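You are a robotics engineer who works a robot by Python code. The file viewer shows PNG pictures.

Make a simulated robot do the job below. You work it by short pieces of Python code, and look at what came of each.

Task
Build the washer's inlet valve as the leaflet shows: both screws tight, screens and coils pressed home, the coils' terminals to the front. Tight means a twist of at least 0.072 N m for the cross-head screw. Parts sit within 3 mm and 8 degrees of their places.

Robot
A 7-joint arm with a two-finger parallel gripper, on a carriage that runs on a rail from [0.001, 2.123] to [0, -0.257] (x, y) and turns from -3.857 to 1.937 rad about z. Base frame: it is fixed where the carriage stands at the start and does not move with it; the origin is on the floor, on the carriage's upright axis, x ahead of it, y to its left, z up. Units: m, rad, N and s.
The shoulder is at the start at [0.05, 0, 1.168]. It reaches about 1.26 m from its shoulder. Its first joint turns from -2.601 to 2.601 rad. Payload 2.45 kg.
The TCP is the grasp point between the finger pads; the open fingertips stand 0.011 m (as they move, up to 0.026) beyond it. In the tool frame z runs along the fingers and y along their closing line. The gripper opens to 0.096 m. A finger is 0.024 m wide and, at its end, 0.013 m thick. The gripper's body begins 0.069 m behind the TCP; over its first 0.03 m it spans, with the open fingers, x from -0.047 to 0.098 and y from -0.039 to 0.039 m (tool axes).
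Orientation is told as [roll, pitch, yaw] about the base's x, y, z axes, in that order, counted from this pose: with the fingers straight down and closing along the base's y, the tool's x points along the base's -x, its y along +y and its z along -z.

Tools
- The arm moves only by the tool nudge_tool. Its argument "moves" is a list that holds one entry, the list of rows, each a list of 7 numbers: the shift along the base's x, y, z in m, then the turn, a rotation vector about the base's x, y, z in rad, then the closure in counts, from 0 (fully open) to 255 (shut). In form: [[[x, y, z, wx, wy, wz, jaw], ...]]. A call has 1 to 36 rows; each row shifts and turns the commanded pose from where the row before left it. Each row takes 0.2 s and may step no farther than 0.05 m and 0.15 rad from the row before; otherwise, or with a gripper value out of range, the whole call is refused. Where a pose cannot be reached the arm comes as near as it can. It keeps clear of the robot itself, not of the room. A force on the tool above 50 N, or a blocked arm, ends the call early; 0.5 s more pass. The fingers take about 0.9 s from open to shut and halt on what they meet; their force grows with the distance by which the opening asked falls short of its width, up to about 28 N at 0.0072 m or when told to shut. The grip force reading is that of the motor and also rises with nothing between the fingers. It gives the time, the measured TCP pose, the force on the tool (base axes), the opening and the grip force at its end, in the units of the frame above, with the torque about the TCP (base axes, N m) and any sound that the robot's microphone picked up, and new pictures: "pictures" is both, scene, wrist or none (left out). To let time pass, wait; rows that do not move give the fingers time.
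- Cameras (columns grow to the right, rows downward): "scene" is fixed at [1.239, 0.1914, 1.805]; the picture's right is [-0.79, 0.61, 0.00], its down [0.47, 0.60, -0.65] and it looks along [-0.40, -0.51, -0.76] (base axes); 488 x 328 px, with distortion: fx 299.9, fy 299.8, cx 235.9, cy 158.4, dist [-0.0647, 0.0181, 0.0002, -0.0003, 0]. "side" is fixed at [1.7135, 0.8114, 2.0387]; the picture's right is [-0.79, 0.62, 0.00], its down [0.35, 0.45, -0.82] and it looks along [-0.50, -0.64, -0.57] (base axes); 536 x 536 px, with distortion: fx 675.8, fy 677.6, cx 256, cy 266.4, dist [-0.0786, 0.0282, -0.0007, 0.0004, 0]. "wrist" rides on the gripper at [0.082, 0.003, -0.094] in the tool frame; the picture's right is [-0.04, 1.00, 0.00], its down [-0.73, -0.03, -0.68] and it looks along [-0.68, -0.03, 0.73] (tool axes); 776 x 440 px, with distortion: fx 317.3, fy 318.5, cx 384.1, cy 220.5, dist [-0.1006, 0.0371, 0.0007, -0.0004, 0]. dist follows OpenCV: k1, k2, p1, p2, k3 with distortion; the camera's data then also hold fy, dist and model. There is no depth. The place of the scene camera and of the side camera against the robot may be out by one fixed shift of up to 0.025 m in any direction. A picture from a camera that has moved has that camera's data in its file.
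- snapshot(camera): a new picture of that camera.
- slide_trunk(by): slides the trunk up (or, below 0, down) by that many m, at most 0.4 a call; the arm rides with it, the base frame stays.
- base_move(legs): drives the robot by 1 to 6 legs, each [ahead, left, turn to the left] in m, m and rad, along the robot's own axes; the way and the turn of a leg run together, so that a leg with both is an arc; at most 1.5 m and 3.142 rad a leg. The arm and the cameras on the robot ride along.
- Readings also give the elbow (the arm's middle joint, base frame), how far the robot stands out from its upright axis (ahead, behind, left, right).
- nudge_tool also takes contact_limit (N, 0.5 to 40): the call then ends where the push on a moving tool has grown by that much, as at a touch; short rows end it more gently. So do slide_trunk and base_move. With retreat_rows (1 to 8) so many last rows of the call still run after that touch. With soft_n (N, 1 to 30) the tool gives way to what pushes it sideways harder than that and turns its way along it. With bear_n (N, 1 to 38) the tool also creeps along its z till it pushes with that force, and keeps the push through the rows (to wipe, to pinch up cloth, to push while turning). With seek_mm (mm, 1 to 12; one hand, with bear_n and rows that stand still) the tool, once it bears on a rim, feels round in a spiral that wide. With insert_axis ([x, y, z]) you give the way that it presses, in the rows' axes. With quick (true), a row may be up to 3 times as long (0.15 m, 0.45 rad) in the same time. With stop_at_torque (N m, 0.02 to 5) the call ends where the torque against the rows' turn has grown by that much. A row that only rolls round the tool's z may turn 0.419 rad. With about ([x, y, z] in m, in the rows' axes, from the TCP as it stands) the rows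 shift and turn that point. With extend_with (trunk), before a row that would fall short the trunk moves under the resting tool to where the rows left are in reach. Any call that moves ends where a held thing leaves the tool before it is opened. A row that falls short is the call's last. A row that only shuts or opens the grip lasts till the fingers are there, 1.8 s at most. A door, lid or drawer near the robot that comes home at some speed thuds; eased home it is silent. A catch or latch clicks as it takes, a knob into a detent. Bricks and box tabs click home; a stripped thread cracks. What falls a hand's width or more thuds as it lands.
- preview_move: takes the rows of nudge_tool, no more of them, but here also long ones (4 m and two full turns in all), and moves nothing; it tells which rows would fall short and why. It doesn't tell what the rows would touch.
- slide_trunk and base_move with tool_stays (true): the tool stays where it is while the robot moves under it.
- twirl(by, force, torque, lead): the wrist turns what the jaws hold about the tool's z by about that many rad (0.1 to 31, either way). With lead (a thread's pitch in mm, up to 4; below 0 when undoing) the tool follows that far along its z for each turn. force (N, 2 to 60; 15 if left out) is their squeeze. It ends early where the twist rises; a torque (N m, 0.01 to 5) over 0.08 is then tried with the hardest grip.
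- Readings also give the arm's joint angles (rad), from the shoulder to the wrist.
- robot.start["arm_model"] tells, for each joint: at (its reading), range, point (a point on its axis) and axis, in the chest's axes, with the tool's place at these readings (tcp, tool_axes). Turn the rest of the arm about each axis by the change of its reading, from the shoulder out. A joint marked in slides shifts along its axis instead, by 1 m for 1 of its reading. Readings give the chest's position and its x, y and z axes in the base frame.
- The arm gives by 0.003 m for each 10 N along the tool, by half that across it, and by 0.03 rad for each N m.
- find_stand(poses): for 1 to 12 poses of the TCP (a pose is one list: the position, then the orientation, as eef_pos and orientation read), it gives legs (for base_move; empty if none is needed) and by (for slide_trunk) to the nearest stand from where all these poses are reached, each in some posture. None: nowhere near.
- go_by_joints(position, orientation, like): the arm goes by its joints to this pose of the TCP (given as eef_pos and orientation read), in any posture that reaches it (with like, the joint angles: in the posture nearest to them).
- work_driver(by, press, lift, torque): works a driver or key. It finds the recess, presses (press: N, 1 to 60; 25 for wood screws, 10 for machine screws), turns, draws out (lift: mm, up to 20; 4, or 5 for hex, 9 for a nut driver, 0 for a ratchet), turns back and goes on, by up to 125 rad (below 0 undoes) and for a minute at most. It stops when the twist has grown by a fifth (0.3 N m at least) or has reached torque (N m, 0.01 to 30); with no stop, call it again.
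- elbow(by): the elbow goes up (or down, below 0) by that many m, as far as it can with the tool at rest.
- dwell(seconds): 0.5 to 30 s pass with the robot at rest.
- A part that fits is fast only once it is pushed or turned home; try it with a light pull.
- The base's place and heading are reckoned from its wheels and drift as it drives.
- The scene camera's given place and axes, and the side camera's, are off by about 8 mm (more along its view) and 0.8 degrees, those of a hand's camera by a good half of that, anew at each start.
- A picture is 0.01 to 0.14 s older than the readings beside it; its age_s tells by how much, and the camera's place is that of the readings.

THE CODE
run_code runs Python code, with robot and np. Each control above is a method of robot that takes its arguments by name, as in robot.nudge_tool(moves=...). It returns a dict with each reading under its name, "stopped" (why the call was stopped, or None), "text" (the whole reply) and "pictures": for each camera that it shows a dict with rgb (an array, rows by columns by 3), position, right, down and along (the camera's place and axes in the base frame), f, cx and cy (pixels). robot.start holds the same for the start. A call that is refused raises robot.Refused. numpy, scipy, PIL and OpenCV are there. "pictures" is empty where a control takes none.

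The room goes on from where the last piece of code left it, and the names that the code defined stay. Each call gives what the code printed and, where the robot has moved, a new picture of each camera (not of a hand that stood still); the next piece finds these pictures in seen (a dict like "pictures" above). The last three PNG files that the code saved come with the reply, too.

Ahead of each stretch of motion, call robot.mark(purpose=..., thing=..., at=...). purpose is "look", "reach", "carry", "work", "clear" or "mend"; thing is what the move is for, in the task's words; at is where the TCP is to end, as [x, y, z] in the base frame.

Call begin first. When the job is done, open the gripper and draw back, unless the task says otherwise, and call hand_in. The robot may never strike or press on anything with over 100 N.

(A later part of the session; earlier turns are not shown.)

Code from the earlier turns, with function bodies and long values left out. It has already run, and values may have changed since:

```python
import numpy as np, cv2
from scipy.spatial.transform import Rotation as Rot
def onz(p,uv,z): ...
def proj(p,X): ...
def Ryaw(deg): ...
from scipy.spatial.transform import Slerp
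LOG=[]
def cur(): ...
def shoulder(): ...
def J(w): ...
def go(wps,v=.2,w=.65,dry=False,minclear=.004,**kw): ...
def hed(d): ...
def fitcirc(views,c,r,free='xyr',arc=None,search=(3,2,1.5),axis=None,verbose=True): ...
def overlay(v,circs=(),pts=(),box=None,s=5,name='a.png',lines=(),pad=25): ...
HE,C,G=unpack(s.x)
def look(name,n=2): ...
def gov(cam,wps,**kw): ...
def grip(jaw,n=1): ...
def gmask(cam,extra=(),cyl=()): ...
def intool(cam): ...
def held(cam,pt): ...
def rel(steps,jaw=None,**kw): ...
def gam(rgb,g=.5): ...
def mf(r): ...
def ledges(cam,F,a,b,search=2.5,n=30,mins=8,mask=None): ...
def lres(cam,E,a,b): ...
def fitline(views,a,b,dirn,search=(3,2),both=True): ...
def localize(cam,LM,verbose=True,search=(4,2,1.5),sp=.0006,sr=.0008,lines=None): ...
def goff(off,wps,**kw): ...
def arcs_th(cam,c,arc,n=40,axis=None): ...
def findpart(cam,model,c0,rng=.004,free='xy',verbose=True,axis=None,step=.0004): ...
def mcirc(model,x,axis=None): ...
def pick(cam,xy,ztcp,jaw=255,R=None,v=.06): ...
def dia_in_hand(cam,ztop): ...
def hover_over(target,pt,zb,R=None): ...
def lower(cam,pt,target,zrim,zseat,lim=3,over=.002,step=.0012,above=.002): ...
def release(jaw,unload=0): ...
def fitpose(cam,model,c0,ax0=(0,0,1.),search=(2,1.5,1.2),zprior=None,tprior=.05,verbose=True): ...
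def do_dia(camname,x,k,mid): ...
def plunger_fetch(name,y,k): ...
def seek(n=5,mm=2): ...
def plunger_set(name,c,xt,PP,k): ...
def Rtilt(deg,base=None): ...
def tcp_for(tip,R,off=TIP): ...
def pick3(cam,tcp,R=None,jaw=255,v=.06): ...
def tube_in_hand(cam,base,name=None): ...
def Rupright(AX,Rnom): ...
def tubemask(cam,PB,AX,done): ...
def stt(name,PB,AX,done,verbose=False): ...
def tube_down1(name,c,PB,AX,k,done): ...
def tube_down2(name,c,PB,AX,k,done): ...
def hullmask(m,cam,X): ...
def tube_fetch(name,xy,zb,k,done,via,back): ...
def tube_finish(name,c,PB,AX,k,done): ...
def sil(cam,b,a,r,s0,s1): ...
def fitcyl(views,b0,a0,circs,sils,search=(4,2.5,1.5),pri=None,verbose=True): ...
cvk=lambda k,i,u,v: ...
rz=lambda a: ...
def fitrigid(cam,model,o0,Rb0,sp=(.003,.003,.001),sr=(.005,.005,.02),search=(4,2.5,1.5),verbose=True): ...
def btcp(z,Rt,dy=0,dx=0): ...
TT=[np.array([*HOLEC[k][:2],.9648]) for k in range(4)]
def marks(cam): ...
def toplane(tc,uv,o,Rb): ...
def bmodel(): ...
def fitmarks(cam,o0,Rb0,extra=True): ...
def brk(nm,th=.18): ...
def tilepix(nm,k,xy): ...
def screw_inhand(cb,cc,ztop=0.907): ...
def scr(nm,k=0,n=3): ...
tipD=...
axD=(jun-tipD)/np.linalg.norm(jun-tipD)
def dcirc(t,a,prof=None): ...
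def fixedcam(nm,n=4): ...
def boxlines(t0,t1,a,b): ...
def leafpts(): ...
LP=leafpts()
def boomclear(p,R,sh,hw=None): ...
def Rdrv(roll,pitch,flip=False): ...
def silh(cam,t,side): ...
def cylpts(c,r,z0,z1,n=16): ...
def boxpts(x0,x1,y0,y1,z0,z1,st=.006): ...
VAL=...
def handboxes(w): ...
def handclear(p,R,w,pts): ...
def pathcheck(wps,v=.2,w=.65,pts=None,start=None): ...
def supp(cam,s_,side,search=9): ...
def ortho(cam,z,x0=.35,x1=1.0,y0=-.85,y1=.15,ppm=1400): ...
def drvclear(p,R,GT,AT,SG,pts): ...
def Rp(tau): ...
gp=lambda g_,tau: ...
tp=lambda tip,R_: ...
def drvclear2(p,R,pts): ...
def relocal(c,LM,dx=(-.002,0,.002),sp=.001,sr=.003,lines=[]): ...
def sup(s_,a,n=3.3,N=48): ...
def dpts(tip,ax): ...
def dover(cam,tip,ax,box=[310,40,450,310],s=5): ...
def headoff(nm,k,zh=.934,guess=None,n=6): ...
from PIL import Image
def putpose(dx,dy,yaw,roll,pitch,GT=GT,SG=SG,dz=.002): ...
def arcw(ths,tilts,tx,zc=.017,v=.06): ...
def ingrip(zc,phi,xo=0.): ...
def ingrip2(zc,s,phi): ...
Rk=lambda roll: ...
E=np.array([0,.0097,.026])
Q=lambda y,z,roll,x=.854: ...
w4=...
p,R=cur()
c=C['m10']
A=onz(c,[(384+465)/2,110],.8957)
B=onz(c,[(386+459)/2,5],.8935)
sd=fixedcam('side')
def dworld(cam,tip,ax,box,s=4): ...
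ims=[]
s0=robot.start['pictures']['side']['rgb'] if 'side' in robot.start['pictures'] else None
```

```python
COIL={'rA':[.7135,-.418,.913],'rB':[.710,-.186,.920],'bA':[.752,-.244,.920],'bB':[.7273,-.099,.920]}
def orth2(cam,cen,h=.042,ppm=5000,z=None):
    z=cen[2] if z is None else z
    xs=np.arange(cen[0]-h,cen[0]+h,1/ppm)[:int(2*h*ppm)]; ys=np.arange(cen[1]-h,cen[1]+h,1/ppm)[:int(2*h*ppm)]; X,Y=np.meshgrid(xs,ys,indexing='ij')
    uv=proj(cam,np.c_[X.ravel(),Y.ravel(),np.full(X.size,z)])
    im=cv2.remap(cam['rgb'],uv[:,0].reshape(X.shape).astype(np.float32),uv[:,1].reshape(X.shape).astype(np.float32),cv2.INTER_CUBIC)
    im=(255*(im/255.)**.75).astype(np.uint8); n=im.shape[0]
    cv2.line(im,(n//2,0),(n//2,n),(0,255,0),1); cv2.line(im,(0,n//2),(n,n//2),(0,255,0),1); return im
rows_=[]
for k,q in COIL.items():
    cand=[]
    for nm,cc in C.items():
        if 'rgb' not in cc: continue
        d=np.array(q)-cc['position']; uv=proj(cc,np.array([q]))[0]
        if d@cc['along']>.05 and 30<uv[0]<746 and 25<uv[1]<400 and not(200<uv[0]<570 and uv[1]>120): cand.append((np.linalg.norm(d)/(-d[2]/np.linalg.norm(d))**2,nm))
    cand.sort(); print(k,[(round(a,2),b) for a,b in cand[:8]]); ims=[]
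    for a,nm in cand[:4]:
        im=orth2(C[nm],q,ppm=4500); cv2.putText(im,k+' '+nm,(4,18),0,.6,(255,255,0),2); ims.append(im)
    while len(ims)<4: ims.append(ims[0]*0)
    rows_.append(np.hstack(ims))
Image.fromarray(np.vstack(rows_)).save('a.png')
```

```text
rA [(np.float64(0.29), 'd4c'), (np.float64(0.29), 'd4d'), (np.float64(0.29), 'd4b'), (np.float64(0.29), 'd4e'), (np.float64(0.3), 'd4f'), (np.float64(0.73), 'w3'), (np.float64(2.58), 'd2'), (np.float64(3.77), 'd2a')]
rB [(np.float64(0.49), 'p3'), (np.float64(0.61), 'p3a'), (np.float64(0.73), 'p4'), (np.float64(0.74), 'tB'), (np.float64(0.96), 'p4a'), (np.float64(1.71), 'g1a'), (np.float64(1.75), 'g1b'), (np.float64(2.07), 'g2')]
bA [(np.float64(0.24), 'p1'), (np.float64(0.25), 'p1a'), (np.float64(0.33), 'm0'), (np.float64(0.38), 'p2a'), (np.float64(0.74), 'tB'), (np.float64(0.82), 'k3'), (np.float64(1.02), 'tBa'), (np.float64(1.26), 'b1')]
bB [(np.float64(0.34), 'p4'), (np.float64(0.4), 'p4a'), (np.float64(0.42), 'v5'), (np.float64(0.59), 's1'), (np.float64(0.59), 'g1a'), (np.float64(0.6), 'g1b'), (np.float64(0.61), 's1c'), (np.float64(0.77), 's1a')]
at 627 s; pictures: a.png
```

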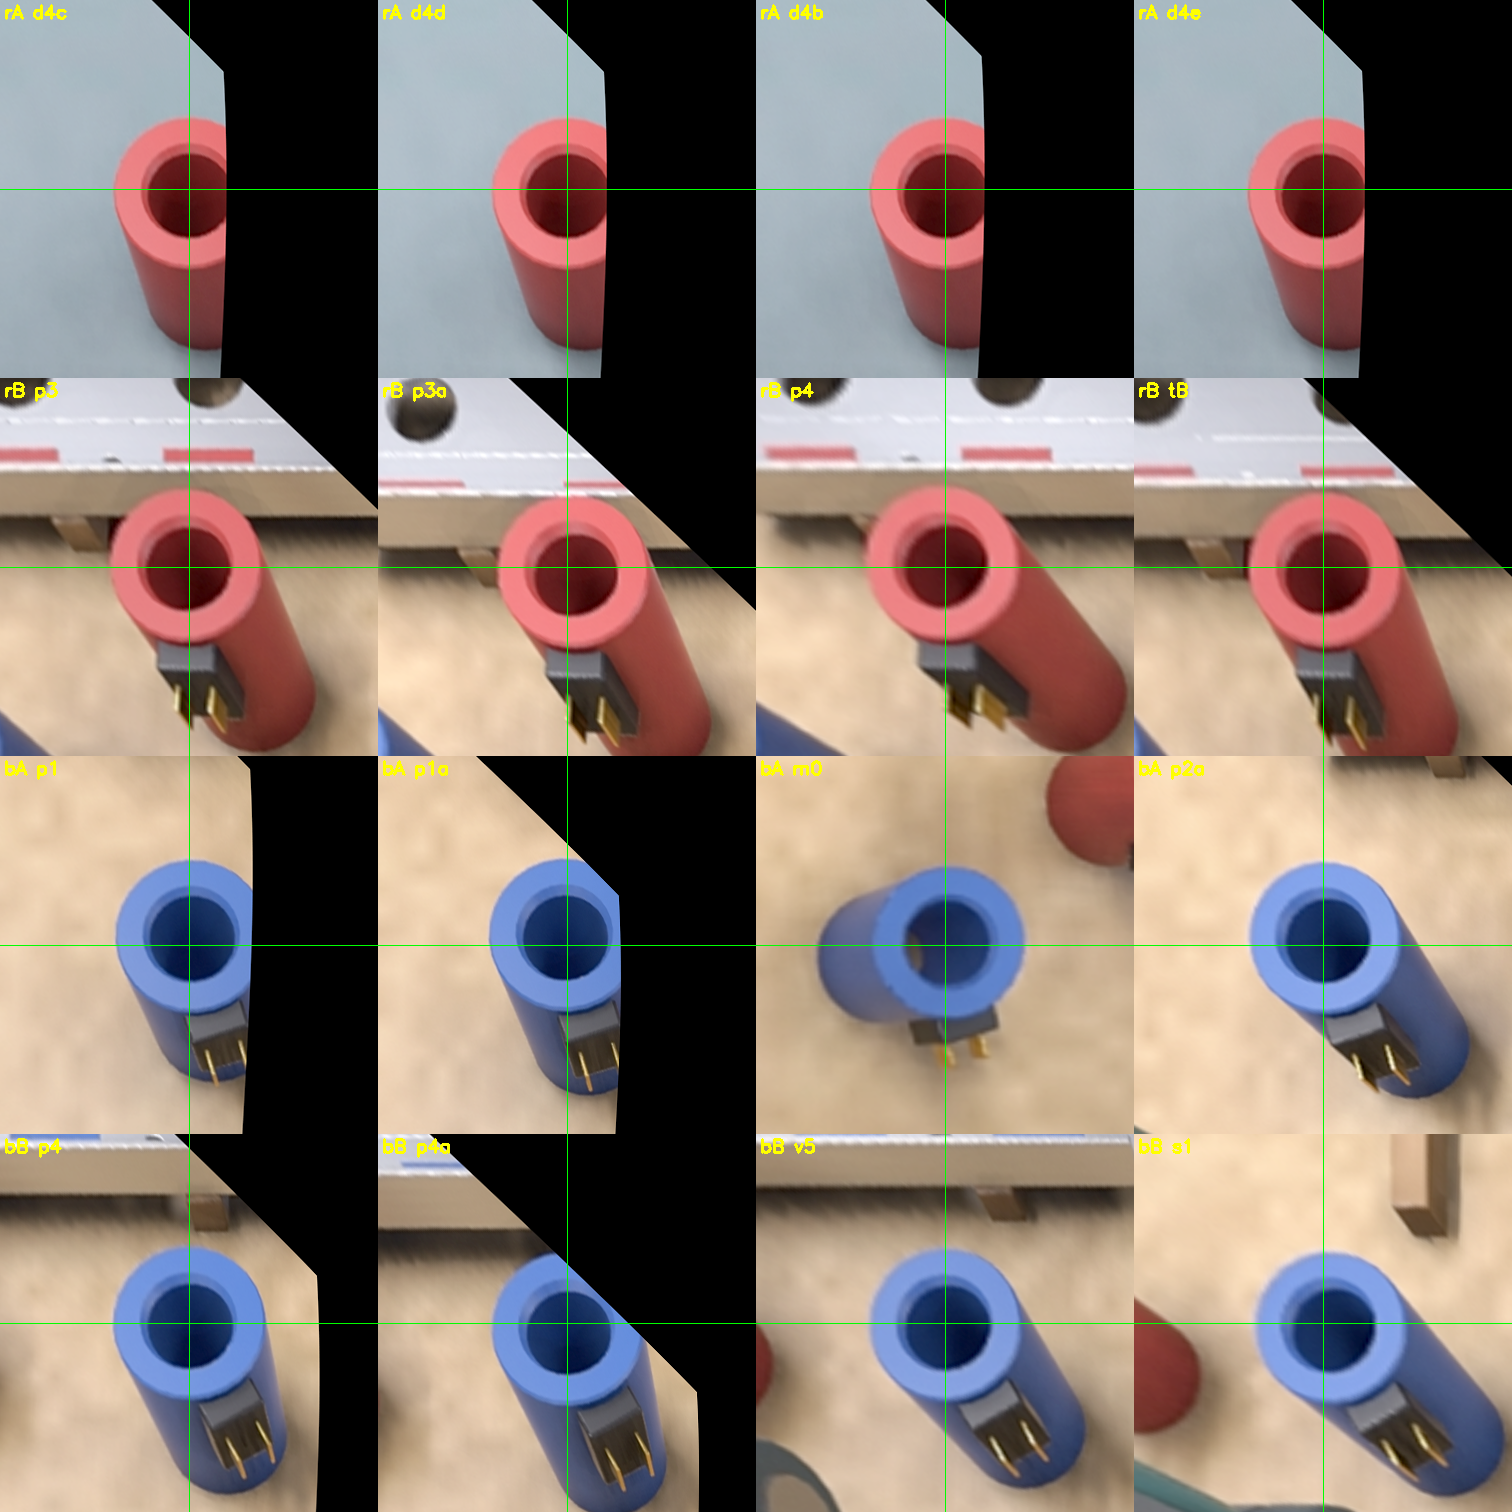

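```python
def coilpts(cen,ang):
    a=np.radians(ang); e=np.array([np.cos(a),np.sin(a),0]); t=np.array([-e[1],e[0],0]); z=np.array([0,0,1.]); cen=np.array(cen,float); th=np.linspace(0,2*np.pi,48,endpoint=False)
    P=[cen+r*(np.cos(th)[:,None]*e+np.sin(th)[:,None]*t) for r in (.0166,.0107)]
    L=lambda A,B,n=7:np.linspace(A,B,n)
    b=lambda r,s,h:cen+e*r+t*s+z*h
    P+=[L(b(.016,-.0063,-.002),b(.022,-.0063,-.002),4),L(b(.022,-.0063,-.002),b(.022,.0063,-.002)),L(b(.016,.0063,-.002),b(.022,.0063,-.002),4),L(b(.022,-.0063,-.002),b(.022,-.0063,-.016)),L(b(.022,.0063,-.002),b(.022,.0063,-.016))]
    for s in (-.0037,.0037): P+=[L(b(.022,s,-.0065),b(.028,s,-.0065),5),L(b(.028,s,-.0065),b(.028,s,-.0115),4)]
    return np.vstack(P)
def coilov(cam,cen,ang,size=380,P=None):
    P=coilpts(cen,ang) if P is None else P; uv=proj(cam,P); m=(uv.min(0)+uv.max(0))/2; h=int(np.ceil((uv.max(0)-uv.min(0)).max()*.62)); s=size/(2*h)
    M=np.array([[s,0,size/2-m[0]*s],[0,s,size/2-m[1]*s]]); im=cv2.warpAffine(cam['rgb'],M,(size,size),flags=cv2.INTER_CUBIC); im=(255*(im/255.)**.75).astype(np.uint8)
    for q in uv@M[:,:2].T+M[:,2]: cv2.circle(im,tuple(map(int,np.round(q))),1,(0,255,0),-1)
    return im
def coilfit(cam,cen,verbose=False):
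    cc,_=fitcirc([cam],np.array(cen,float),.0166,free='xy',search=(4,2,1.5),verbose=verbose); return cc
ANG={'rA':130,'rB':0,'bA':16,'bB':25}
V={'rA':['m0','k3','k4','w3'],'rB':['p3','tB','m0','p4'],'bA':['p1','m0','p2a','k3'],'bB':['p4','v5','s1','g1a']}
rows_=[]
for k in V:
    ims=[]
    for nm in V[k]:
        cc=coilfit(C[nm],COIL[k]); print(k,nm,cc.round(4)); ims.append(coilov(C[nm],cc,ANG[k]))
    rows_.append(np.hstack(ims))
Image.fromarray(np.vstack(rows_)).save('a.png')
```

```text
rA m0 [ 0.7152 -0.4161  0.913 ]
rA k3 [ 0.7138 -0.417   0.913 ]
rA k4 [ 0.7138 -0.4187  0.913 ]
rA w3 [ 0.7141 -0.4178  0.913 ]
rB p3 [ 0.7093 -0.187   0.92  ]
rB tB [ 0.7102 -0.1858  0.92  ]
rB m0 [ 0.7117 -0.1849  0.92  ]
rB p4 [ 0.7088 -0.1868  0.92  ]
bA p1 [ 0.7501 -0.2439  0.92  ]
bA m0 [ 0.7512 -0.243   0.92  ]
bA p2a [ 0.7501 -0.2439  0.92  ]
bA k3 [ 0.7494 -0.2442  0.92  ]
bB p4 [ 0.7268 -0.0991  0.92  ]
bB v5 [ 0.7273 -0.099   0.92  ]
bB s1 [ 0.728  -0.0975  0.92  ]
bB g1a [ 0.7283 -0.0992  0.92  ]
at 627 s; pictures: a.png
```

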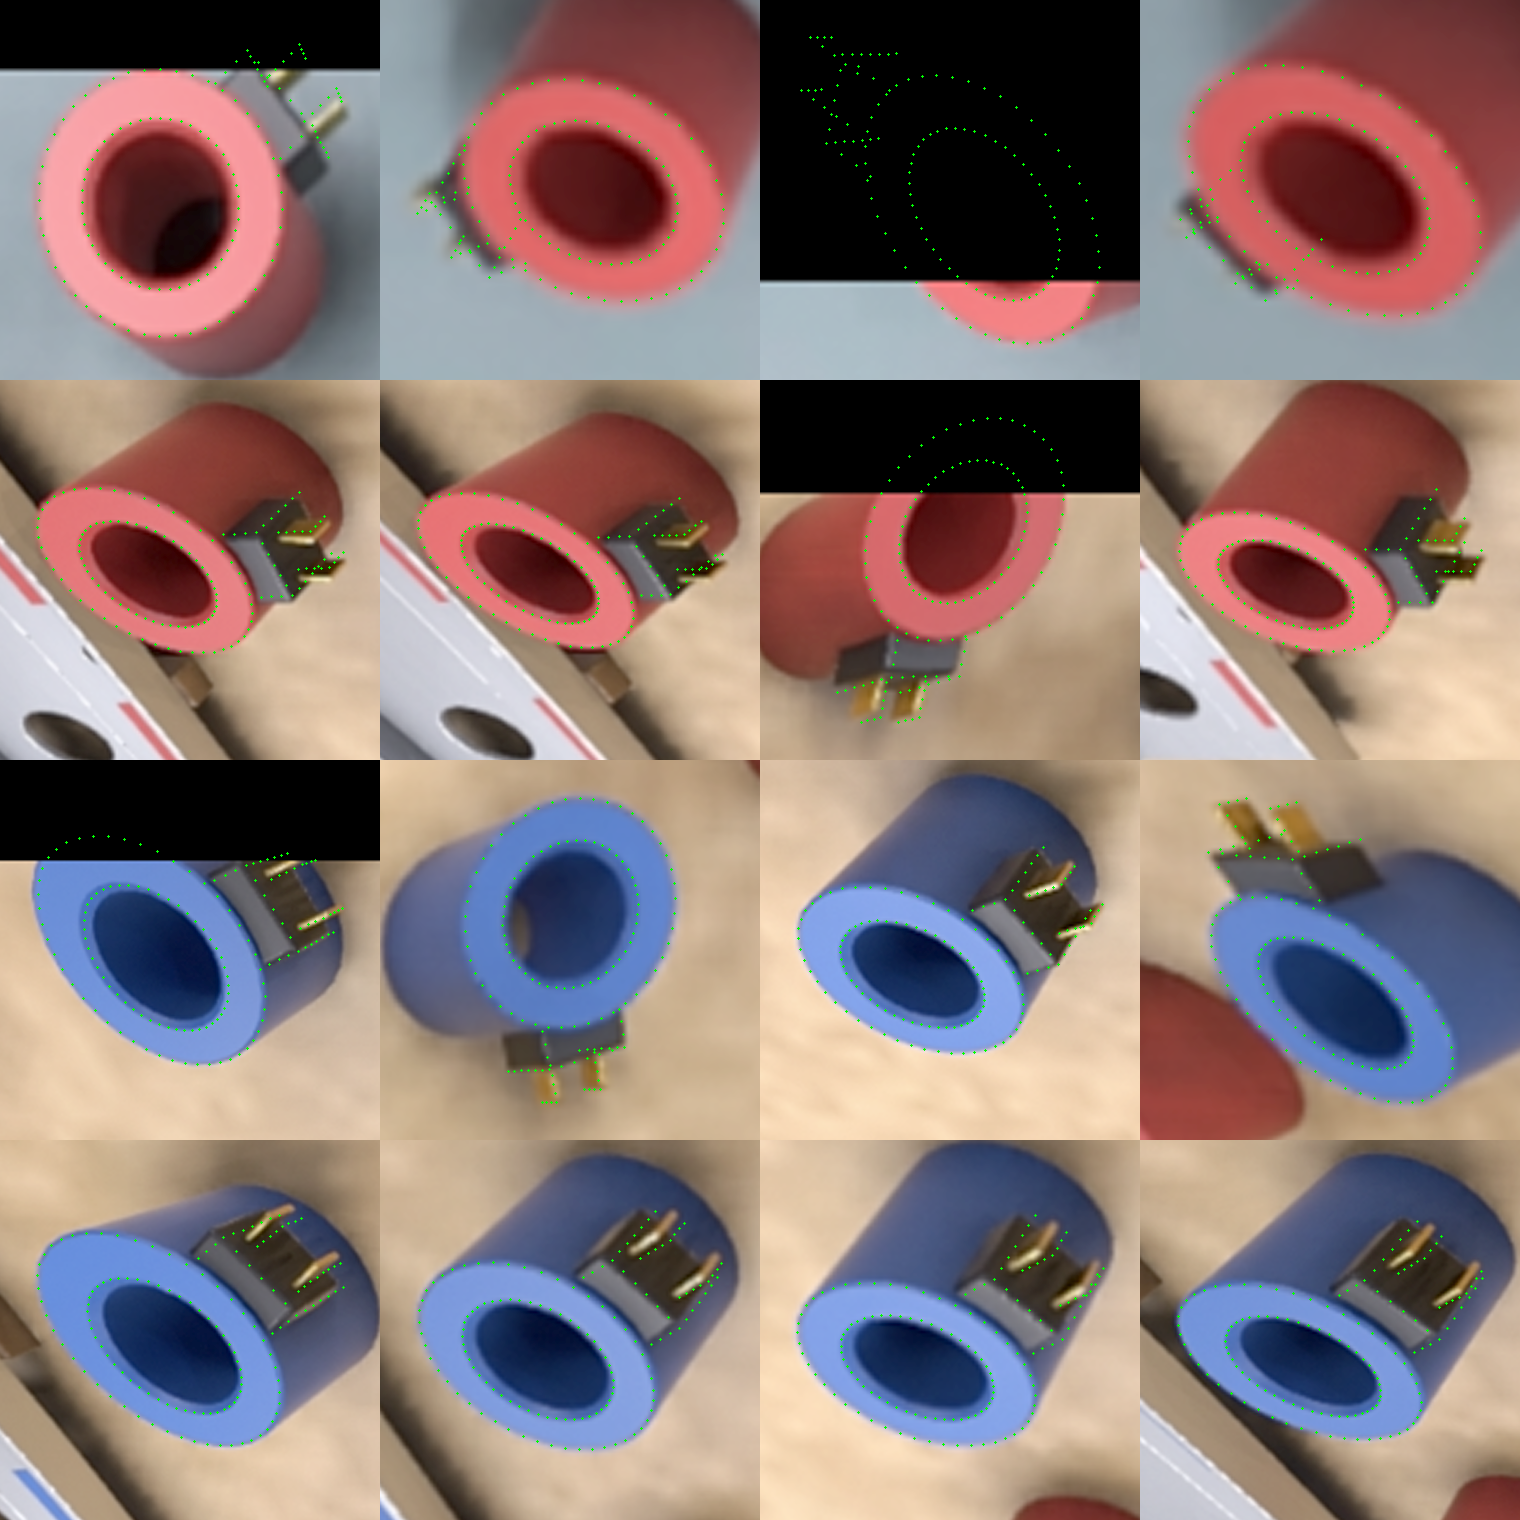

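```python
for l in LOG:
    if 'eef_pos' in l and 15<l['time_s']<150 and (abs(l['force'][2])>2.5 or 'heard' in l['text']):
        print(l['time_s'],l['eef_pos'],l['force'],l['opening'],l['finger_force'],(l['stopped'] or '')[:30],[x for x in l['text'].split('\n') if 'heard' in x])
ANG={'rA':127,'rB':-2,'bA':16,'bB':27}
COIL={'rA':[.7141,-.4175,.913],'rB':[.7098,-.1863,.920],'bA':[.7502,-.2438,.920],'bB':[.7274,-.0988,.920]}
print(TT)
for k in range(4): print(boomclear(np.r_[TT[k][:2],.970],Ryaw(-180),shoulder()),boomclear(np.r_[TT[k][:2],1.02],Ryaw(-180),shoulder()))
for k in COIL: print(k,boomclear(np.array(COIL[k])+[0,0,.012],Ryaw(ANG[k]-180),shoulder()))
```

```text
25.9 [0.7714, -0.6002, 0.967] [1.3, -2.1, 16.6] 0.0137 27.4  []
27.0 [0.7714, -0.6001, 0.9669] [1.0, -3.5, 26.1] 0.0137 28.0  []
34.5 [0.7716, -0.5995, 0.9663] [-0.3, 0.3, 2.7] 0.0137 28.0  []
36.6 [0.7714, -0.5993, 0.9661] [2.7, -2.6, 34.9] 0.0137 27.4  []
38.7 [0.7715, -0.5993, 0.9662] [-1.0, -2.2, 3.7] 0.0137 28.3  []
47.8 [0.7714, -0.5993, 0.9667] [1.2, -0.5, 21.2] 0.0137 28.3  []
48.9 [0.7714, -0.5993, 0.9666] [2.0, -2.2, 28.9] 0.0137 27.4  []
64.6 [0.7713, -0.4966, 0.9671] [2.3, -3.6, 23.4] 0.0135 28.2  []
74.3 [0.7709, -0.4962, 0.9798] [2.6, -1.7, 26.1] 0.0001 21.8  ['heard: snap']
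78.5 [0.7708, -0.4961, 0.9695] [1.3, -0.8, 0.2] 0.0136 27.8  ['heard: pop']
86.4 [0.7712, -0.4972, 0.9788] [3.6, -3.2, 24.5] 0.0 22.1  ['heard: snap']
90.2 [0.771, -0.6, 0.9793] [1.1, -1.3, 26.1] 0.0 22.2  ['heard: snap']
102.8 [0.8195, -0.6272, 0.9543] [-0.2, 0.1, 5.2] 0.0128 27.7  []
[array([ 0.8188, -0.626 ,  0.9648]), array([ 0.8192, -0.5741,  0.9648]), array([ 0.8193, -0.5222,  0.9648]), array([ 0.8194, -0.4703,  0.9648])]
(0.014, 1.036) (0.0391, 1.0363)
(0.0338, 1.0022) (0.0502, 1.0025)
(0.056, 0.9698) (0.0683, 0.9702)
(0.0758, 0.9392) (0.0882, 0.9396)
rA (0.0642, 0.8251)
rB (0.2103, 0.7092)
bA (0.1789, 0.7685)
bB (0.2712, 0.6997)
at 627 s; pictures: none, as the robot has not moved
```

```python
Rg=Ryaw(ANG['rA']-180); g=np.array(COIL['rA'])+[0,0,.013]
p,R=cur(); Sl=Slerp([0,1],Rot.from_matrix([R,Rg]))
w5=[(p+[0,.003,.03],R,None,.12),([.835,-.68,1.015],Sl(.25).as_matrix(),None),([.77,-.52,1.02],Sl(.8).as_matrix(),J(.047)),(g+[0,0,.04],Rg,J(.047),.15)]
Pp,Rr,Jj=pathcheck(w5,pts=VAL); print([int(1000*boomclear(a,b,shoulder())[0]) for a,b in zip(Pp,Rr)])
print([int(1000*handclear(a,b,.02,LP)) for a,b in zip(Pp,Rr)])
```

```text
15 rows boom (0.0233, 1.0327, 0.823) hand [10 14 28 42 38 31 19 22 23 24 31 25 26 38 52 51]
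[23, 25, 30, 37, 43, 49, 55, 60, 63, 63, 63, 62, 62, 63, 65, 67]
[321, 319, 313, 304, 294, 284, 272, 254, 235, 218, 193, 167, 142, 119, 102, 97]
at 627 s; pictures: none, as the robot has not moved
```

```python
robot.mark(purpose='reach',thing='first red coil',at=[float(v) for v in g])
w5[1]=([.835,-.68,1.022],w5[1][1],None); w5[2]=([.77,-.52,1.025],w5[2][1],J(.047))
r=go(w5); c=look('cA',3); c['mask']=gmask(c) if False else None
cc=coilfit(c,COIL['rA'],True)
Image.fromarray(np.hstack([coilov(c,cc,a,500) for a in (124,127,130)])).save('a.png')
```

```text
t 630.3 p [0.7137, -0.4197, 0.9646] o [0.006, 0.0, -0.925] F [-0.3, 0.2, 0.1] T [0.02, -0.02, 0.03] open 0.0469 0.1 stop None chest [0.0003, 0.0686, 1.2052]
  >> ["joints allow a turn about the tool's z of: [2.618, -3.142]"]
  circle [ 0.7145 -0.4175  0.913 ] d=33.20mm n 46 med 0.21
at 630 s; pictures: scene, wrist, side, a.png
```

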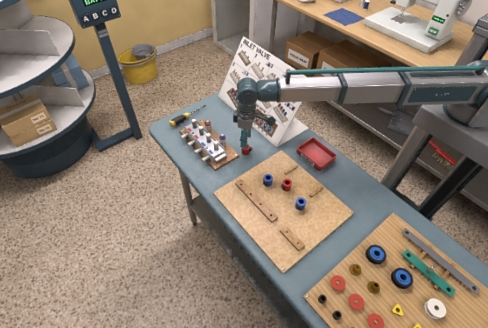

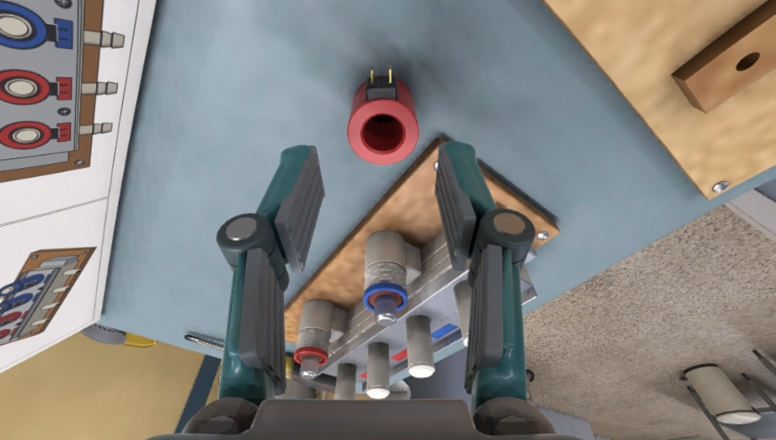

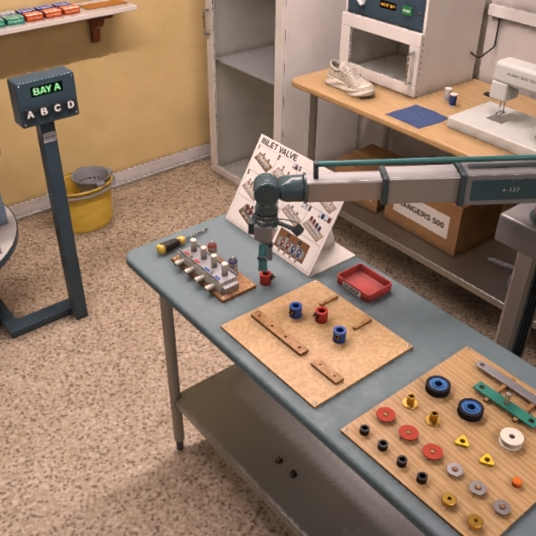

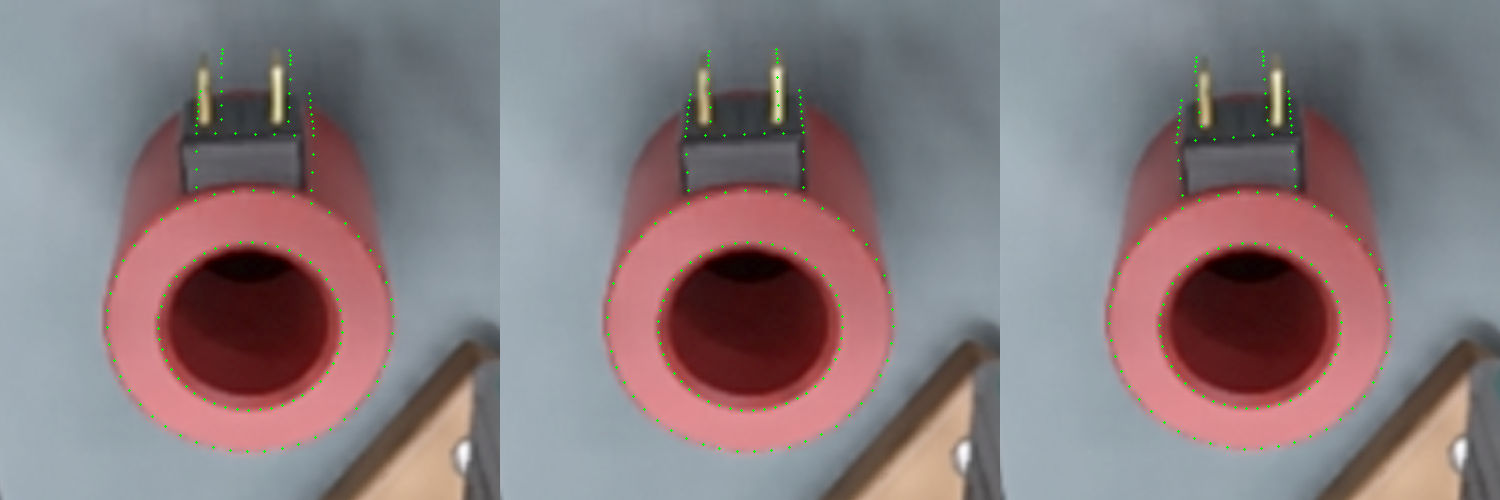

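```python
r=pick3(c,[cc[0],cc[1],cc[2]+.013],R=Ryaw(127.5-180))
c=look('cA1',3)
def inhand(c,cen,ang,z=None):
    cc,rr=fitcirc([c],np.array(cen,float),.0107,free='xyr',search=(4,2,1.5)); return cc,rr
c1,r1=inhand(c,cc,127.5); print('in tool',c['R'].T@(c1-c['tcp']))
Image.fromarray(np.hstack([coilov(c,c1,a,500) for a in (125.5,127.5,129.5)])).save('a.png')
```

```text
t 632.5 p [0.7134, -0.4186, 0.9268] o [-0.005, -0.005, -0.915] F [0.4, -0.7, 0.6] T [0.0, 0.02, -0.03] open 0.034 28.1 stop None chest [0.0003, 0.0686, 1.2052]
  >> ['mean force: [0.16, 0.01, 0.14]', "joints allow a turn about the tool's z of: [2.618, -3.142]"]
  circle [ 0.7139 -0.4185  0.913 ] d=21.24mm n 45 med 0.15
in tool [-2.38828012e-05 -2.33213947e-04  1.38054399e-02]
at 633 s; pictures: scene, wrist, side, a.png
```

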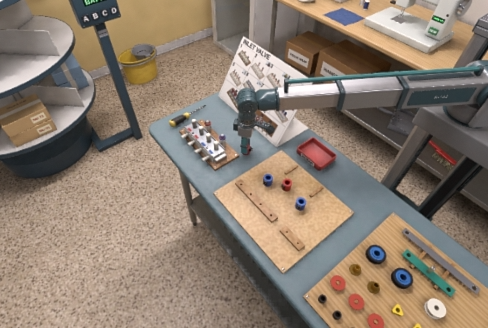

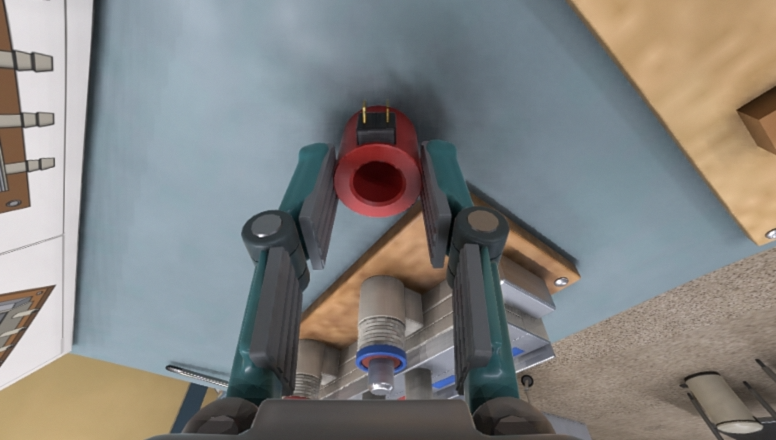

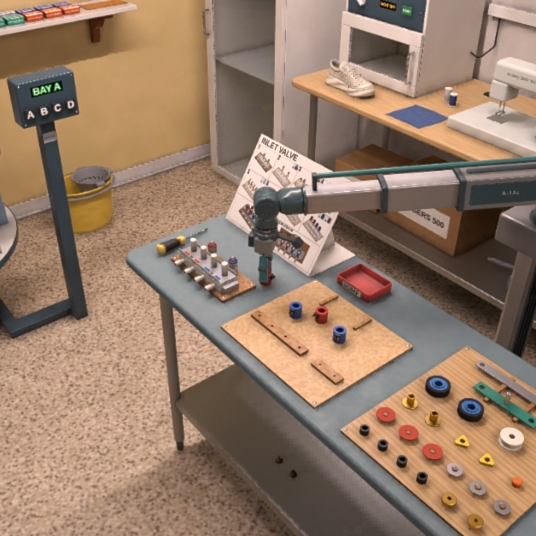

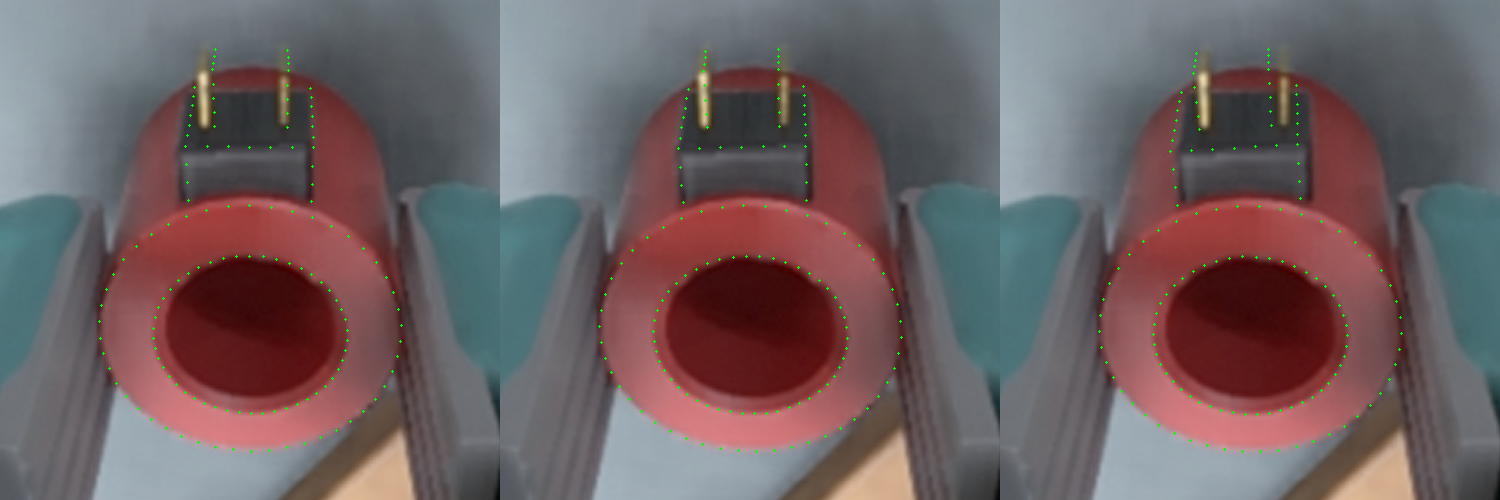

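```python
CT=c['R'].T@(c1-c['tcp']); CB=CT+[0,0,.032]; RC=Ryaw(-179.7)
def carry(k,CB,RC,via,zb=.976):
    p,R=cur(); Sl=Slerp([0,1],Rot.from_matrix([R,RC])); h=hover_over(TT[k],CB,zb,RC)
    w=[(p+[0,0,.035],R,None,.14)]+[(q,Sl(f).as_matrix(),None) for q,f in via]+[(h+[0,.004,.006],RC,None),(h,RC,None,.06)]
    Pp,Rr,Jj=pathcheck(w,w=.7,pts=VAL)
    cl=[]
    for a,b in zip(Pp,Rr):
        q=(OB2-a)@b; e=np.c_[np.hypot(q[:,0]-CB[0],q[:,1])-.022,np.maximum(q[:,2]-CB[2],CB[2]-.032-q[:,2])]; cl.append(int(1000*np.linalg.norm(np.maximum(e,0),axis=1).min()))
    print('coil clear',cl); return w
OB2=VAL
w6=carry(0,CB,RC,[([.725,-.44,1.015],.3),([.77,-.53,1.035],.65)])
robot.mark(purpose='carry',thing='first red coil',at=[float(TT[0][0]),float(TT[0][1]),.972])
```

```text
20 rows boom (0.04, 1.0366, 0.8234) hand [15 22 43 57 61 60 59 58 51 46 47 50 50 49 48 42 41 39 38 34 31]
coil clear [6, 6, 22, 36, 46, 47, 45, 44, 33, 25, 26, 29, 32, 29, 27, 21, 20, 18, 17, 13, 11]
at 633 s; pictures: none, as the robot has not moved
```

```python
r=go(w6,w=.7); c=look('cA2',4); p,R=cur()
b=held(c,CB); print('coil bottom',b)
overlay(c,[(t,.0088) for t in TT]+[(b,.017),(held(c,CT),.017)],box=[200,20,460,230],s=5,name='a.png');
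```

```text
t 637.1 p [0.821, -0.6245, 1.021] o [0.001, 0.001, -3.133] F [0.5, -0.5, -0.2] T [-0.02, 0.01, 0.01] open 0.034 27.5 stop None chest [0.0004, 0.0685, 1.2052]
  >> ["joints allow a turn about the tool's z of: [0.524, -5.411]"]
coil bottom [ 0.82022919 -0.62369501  0.9751115 ]
a.png box [200, 20, 460, 230] s 5
at 637 s; pictures: scene, wrist, side, a.png
```

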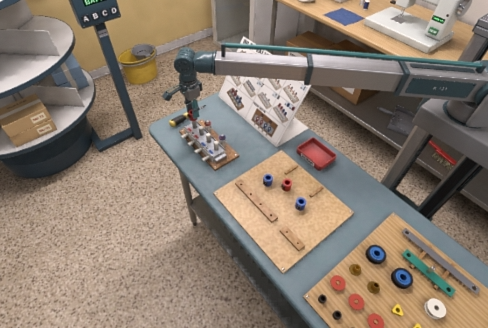

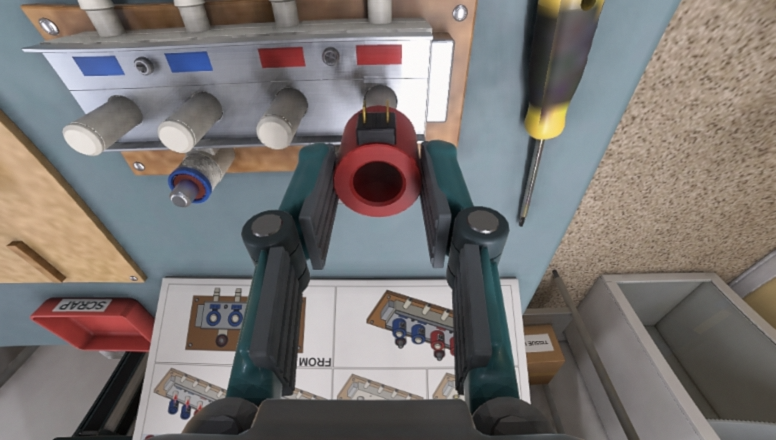

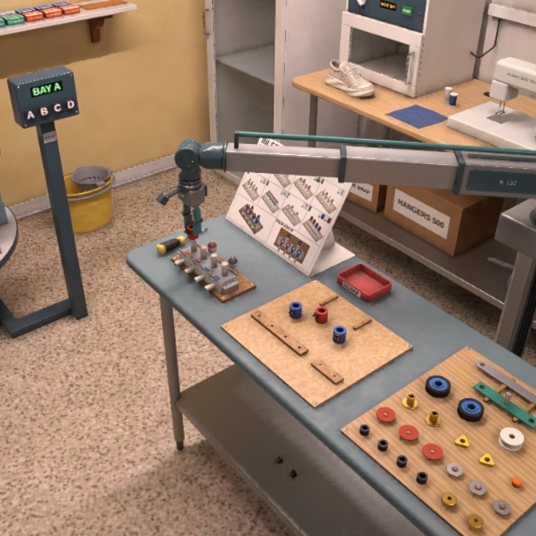

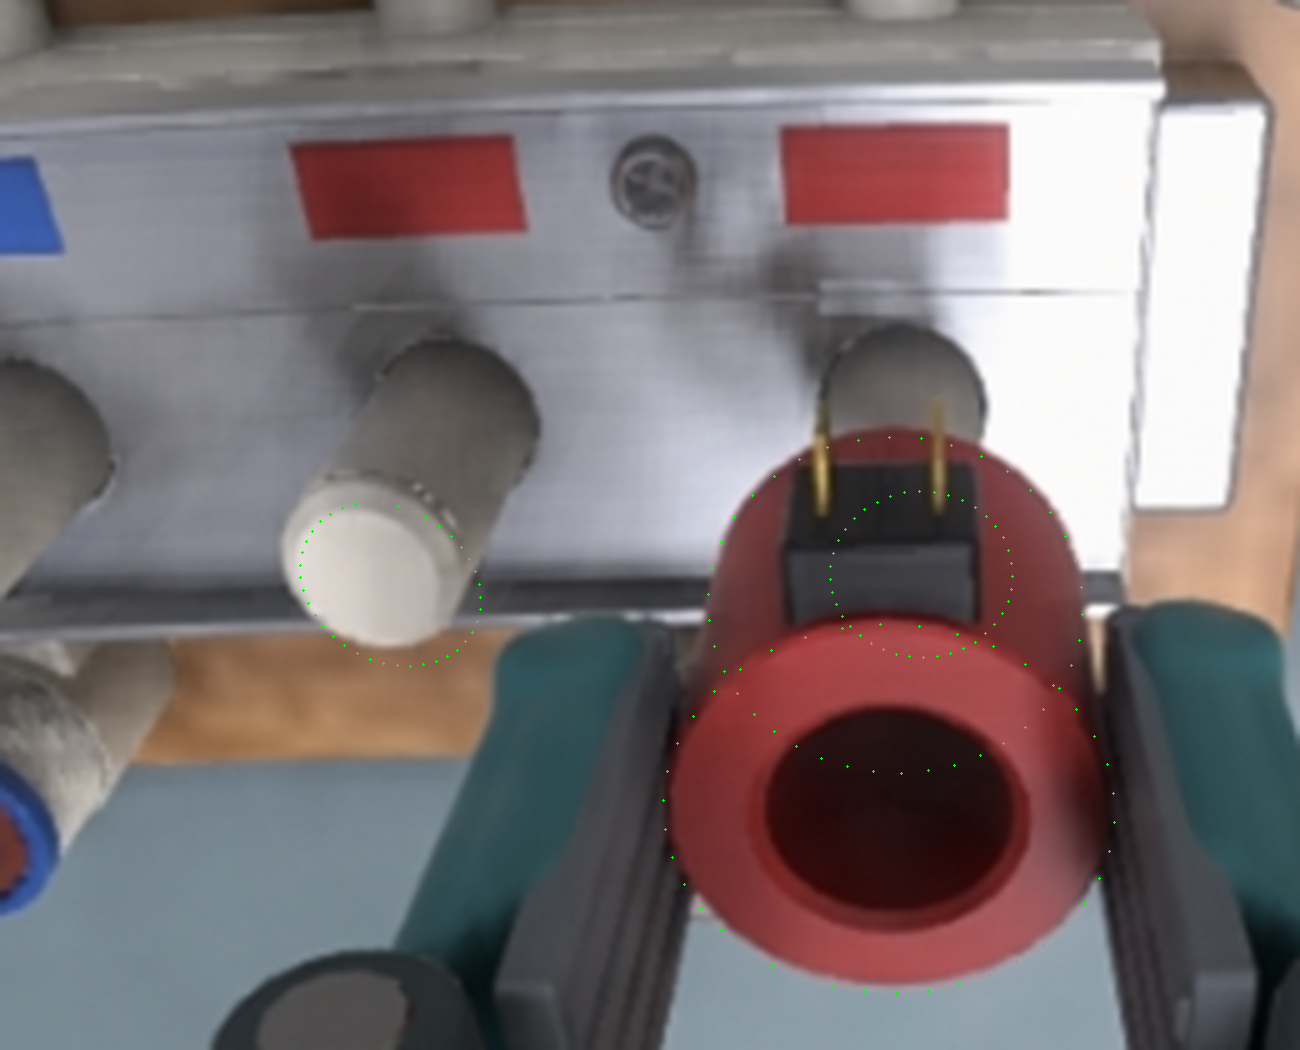

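```python
def tubeoff(c,ks,guess=(.001,.002)):
    ds=[];cs=[]
    for k in ks:
        q,rr=fitcirc([c],TT[k]+[*guess,0],.0072,free='xy',search=(3,2,1.2),verbose=False); ds.append(q-TT[k]); cs.append((q,.0072)); print(k,((q-TT[k])*1000).round(1))
    return np.array(ds),cs
ds,cs=tubeoff(c,[1,2,3])
t0=TT[0]+ds[0]
overlay(c,cs+[(np.r_[t0[:2],.9255],.0088)]+[(np.r_[q[:2],.9255],.0088) for q,_ in cs],box=[50,70,420,170],s=4,name='a.png');
print('tube0',t0,'coil',b)
```

```text
1 [0.9 2.3 0. ]
2 [1.  1.9 0. ]
3 [1.1 1.  0. ]
a.png box [50, 70, 420, 170] s 4
tube0 [ 0.81973307 -0.62371923  0.9648    ] coil [ 0.82022919 -0.62369501  0.9751115 ]
at 637 s; pictures: a.png
```

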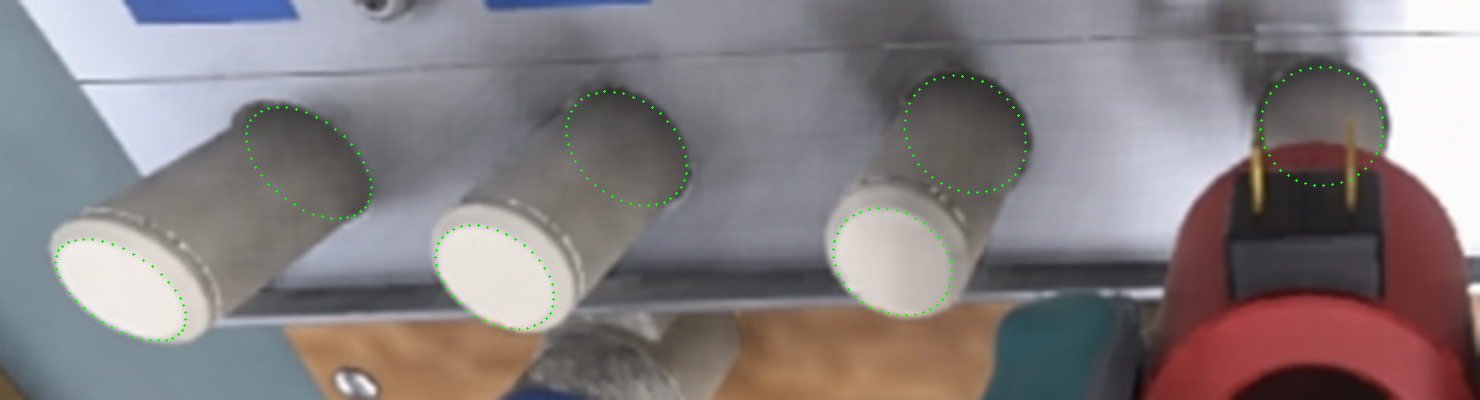

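```python
d=t0-b; d[0]-=.0003; print(d)
r=rel([((d[0],d[1],-.008),2),((0,0,-.036),8),((0,0,-.009),5)],contact_limit=5)
c=look('cA3',3); print('coil bottom',held(c,CB))
```

```text
[-7.96120460e-04 -2.42286822e-05 -1.03115045e-02]
t 640.6 p [0.819, -0.6255, 0.974] o [-0.001, 0.001, -3.133] F [-0.3, -1.3, -1.4] T [0.07, -0.02, 0.0] open 0.034 28.2 stop stopped in row 15: the force on the tool changed by as much as was asked; the commanded pose now lies on the row's line, as far along as the tool got chest [0.0004, 0.0685, 1.2051]
  >> ["joints allow a turn about the tool's z of: [0.524, -5.411]", 'heard: snap', "stopped in row 15: the force on the tool changed by as much as was asked; the commanded pose now lies on the row's line, as far along as the tool got"]
coil bottom [ 0.81851088 -0.62445907  0.92815935]
at 641 s; pictures: scene, wrist, side
```

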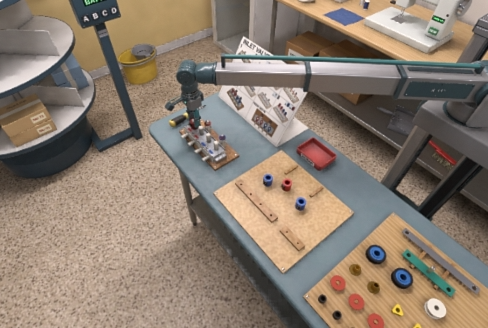

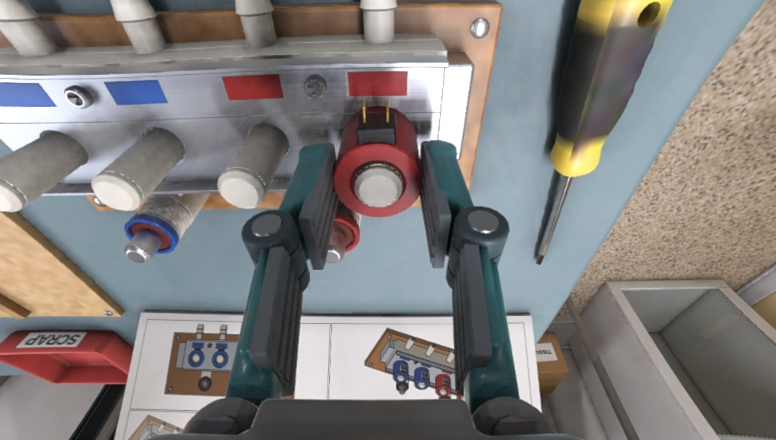

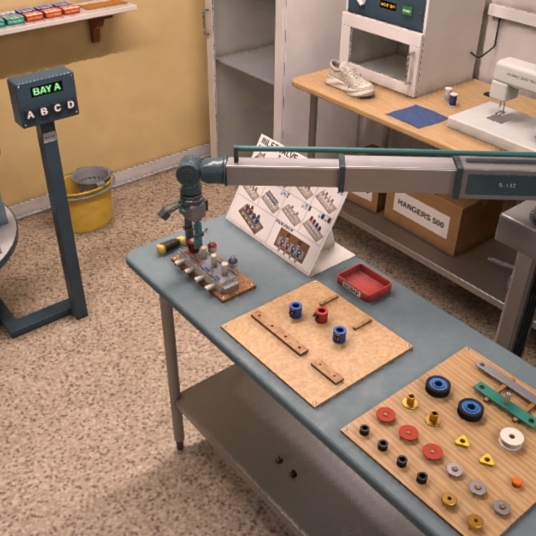

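```python
robot.mark(purpose='work',thing='first red coil (press home)',at=[.819,-.6255,.972])
r=rel([((0,0,-.008),3),((0,0,0),2)])
c=look('cA4',3); print('coil bottom',held(c,CB))
c1,r1=fitcirc([c],held(c,CT),.017,free='xy',search=(3,2,1.5))
Image.fromarray(np.hstack([coilov(c,c1,a,500) for a in (-2,0,2)])).save('a.png')
```

```text
t 641.7 p [0.8189, -0.6254, 0.974] o [0.0, 0.003, -3.133] F [1.2, 0.1, 14.9] T [0.09, -0.03, 0.01] open 0.034 27.6 stop None chest [-0.0017, 0.0686, 1.2037]
  >> ['mean force: [1.17, -1.17, 13.3]', "joints allow a turn about the tool's z of: [0.524, -5.411]"]
coil bottom [ 0.81898115 -0.62482269  0.9275062 ]
  circle [ 0.8194 -0.625   0.9595] d=34.00mm n 36 med 0.50
at 642 s; pictures: scene, wrist, side, a.png
```

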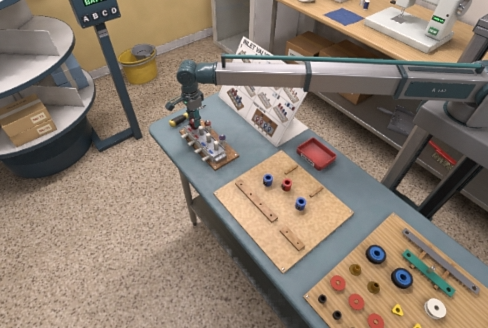

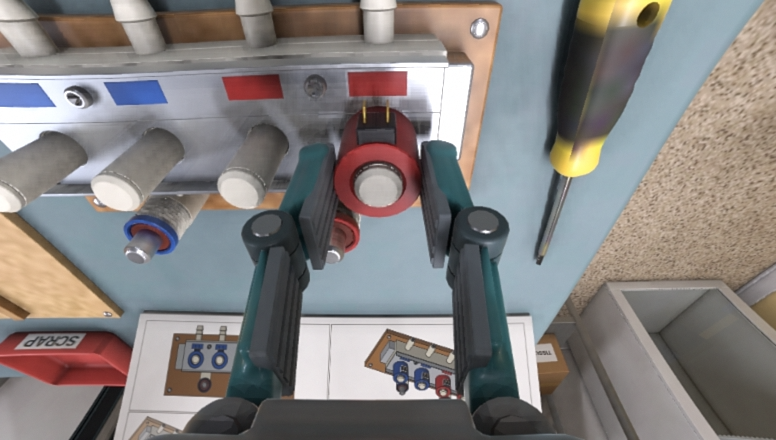

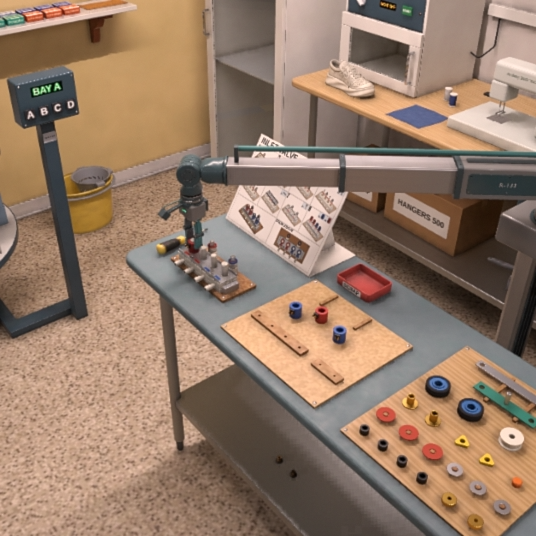

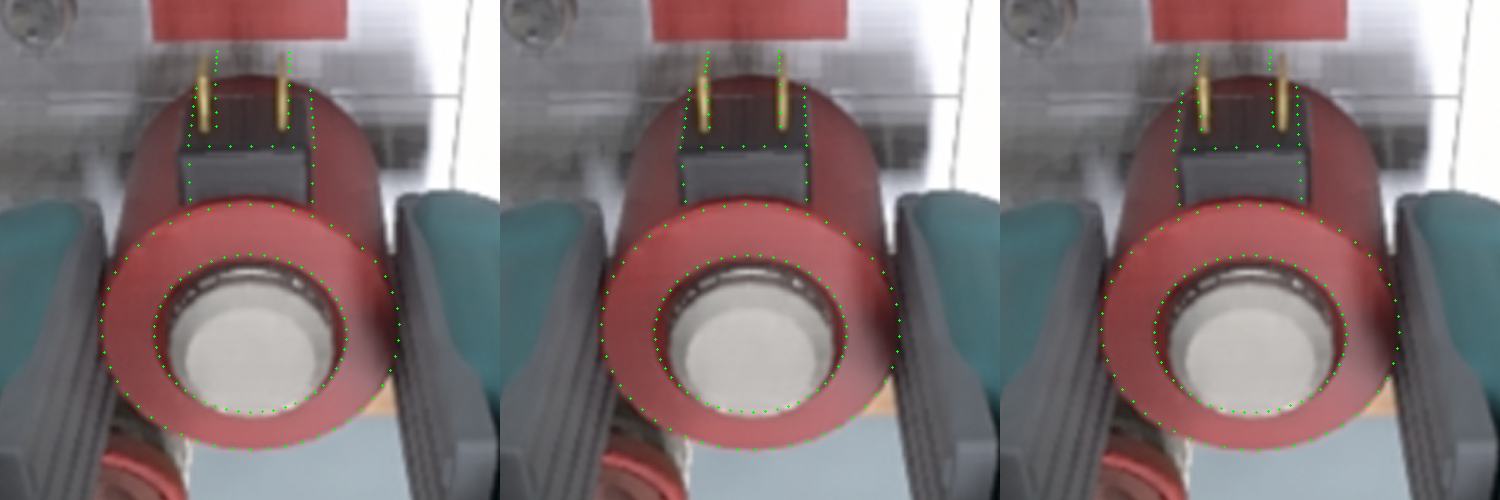

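```python
def leave_to(name,thing,via,unload=.0055):
    p,R=cur()
    robot.mark(purpose='clear',thing='coil just set',at=[float(p[0]),float(p[1]),1.005])
    r=release(J(.039),unload)
    if name is None: return
    Rg=Ryaw(ANG[name]-180); g=np.array(COIL[name])+[0,0,.013]; p,R=cur(); Sl=Slerp([0,1],Rot.from_matrix([R,Rg]))
    w=[([p[0],p[1],1.008],R,None,.12)]+[(q,Sl(f).as_matrix(),J(.047),.235) for q,f in via]+[(g+[0,0,.035],Rg,J(.047),.16)]
    pathcheck(w,pts=VAL)
    robot.mark(purpose='reach',thing=thing,at=[float(v) for v in g])
    r=go(w); c=look(name+'0',3); cc,_=fitcirc([c],np.array(COIL[name]),.0168,free='xy',search=(5,2,1.5))
    Image.fromarray(np.hstack([coilov(c,cc,ANG[name]+a,500) for a in (-2.5,0,2.5)])).save('a.png'); return c,cc
c,cc=leave_to('rB','second red coil',[([.80,-.56,1.02],.2),([.72,-.23,.995],.9)])
```

```text
t 642.7 p [0.8189, -0.6246, 0.9693] o [0.0, 0.003, -3.133] F [-0.4, -0.1, 0.7] T [-0.04, 0.02, 0.01] open 0.0389 0.0 stop None chest [0.0002, 0.0674, 1.2042]
  >> ["joints allow a turn about the tool's z of: [0.524, -5.411]"]
14 rows boom (0.0134, 1.034, 0.707) hand [-12 -12   6  21  27  28  30  37  58  88 114 144 170 187 192]
t 646.0 p [0.7089, -0.1879, 0.9702] o [-0.001, 0.003, 3.103] F [0.0, 0.1, -0.3] T [-0.04, 0.0, 0.01] open 0.047 0.1 stop None chest [0.0001, 0.0675, 1.2043]
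  >> ["joints allow a turn about the tool's z of: [0.175, -5.76]"]
  circle [ 0.7095 -0.1848  0.92  ] d=33.60mm n 47 med 0.14
at 646 s; pictures: scene, wrist, side, a.png
```

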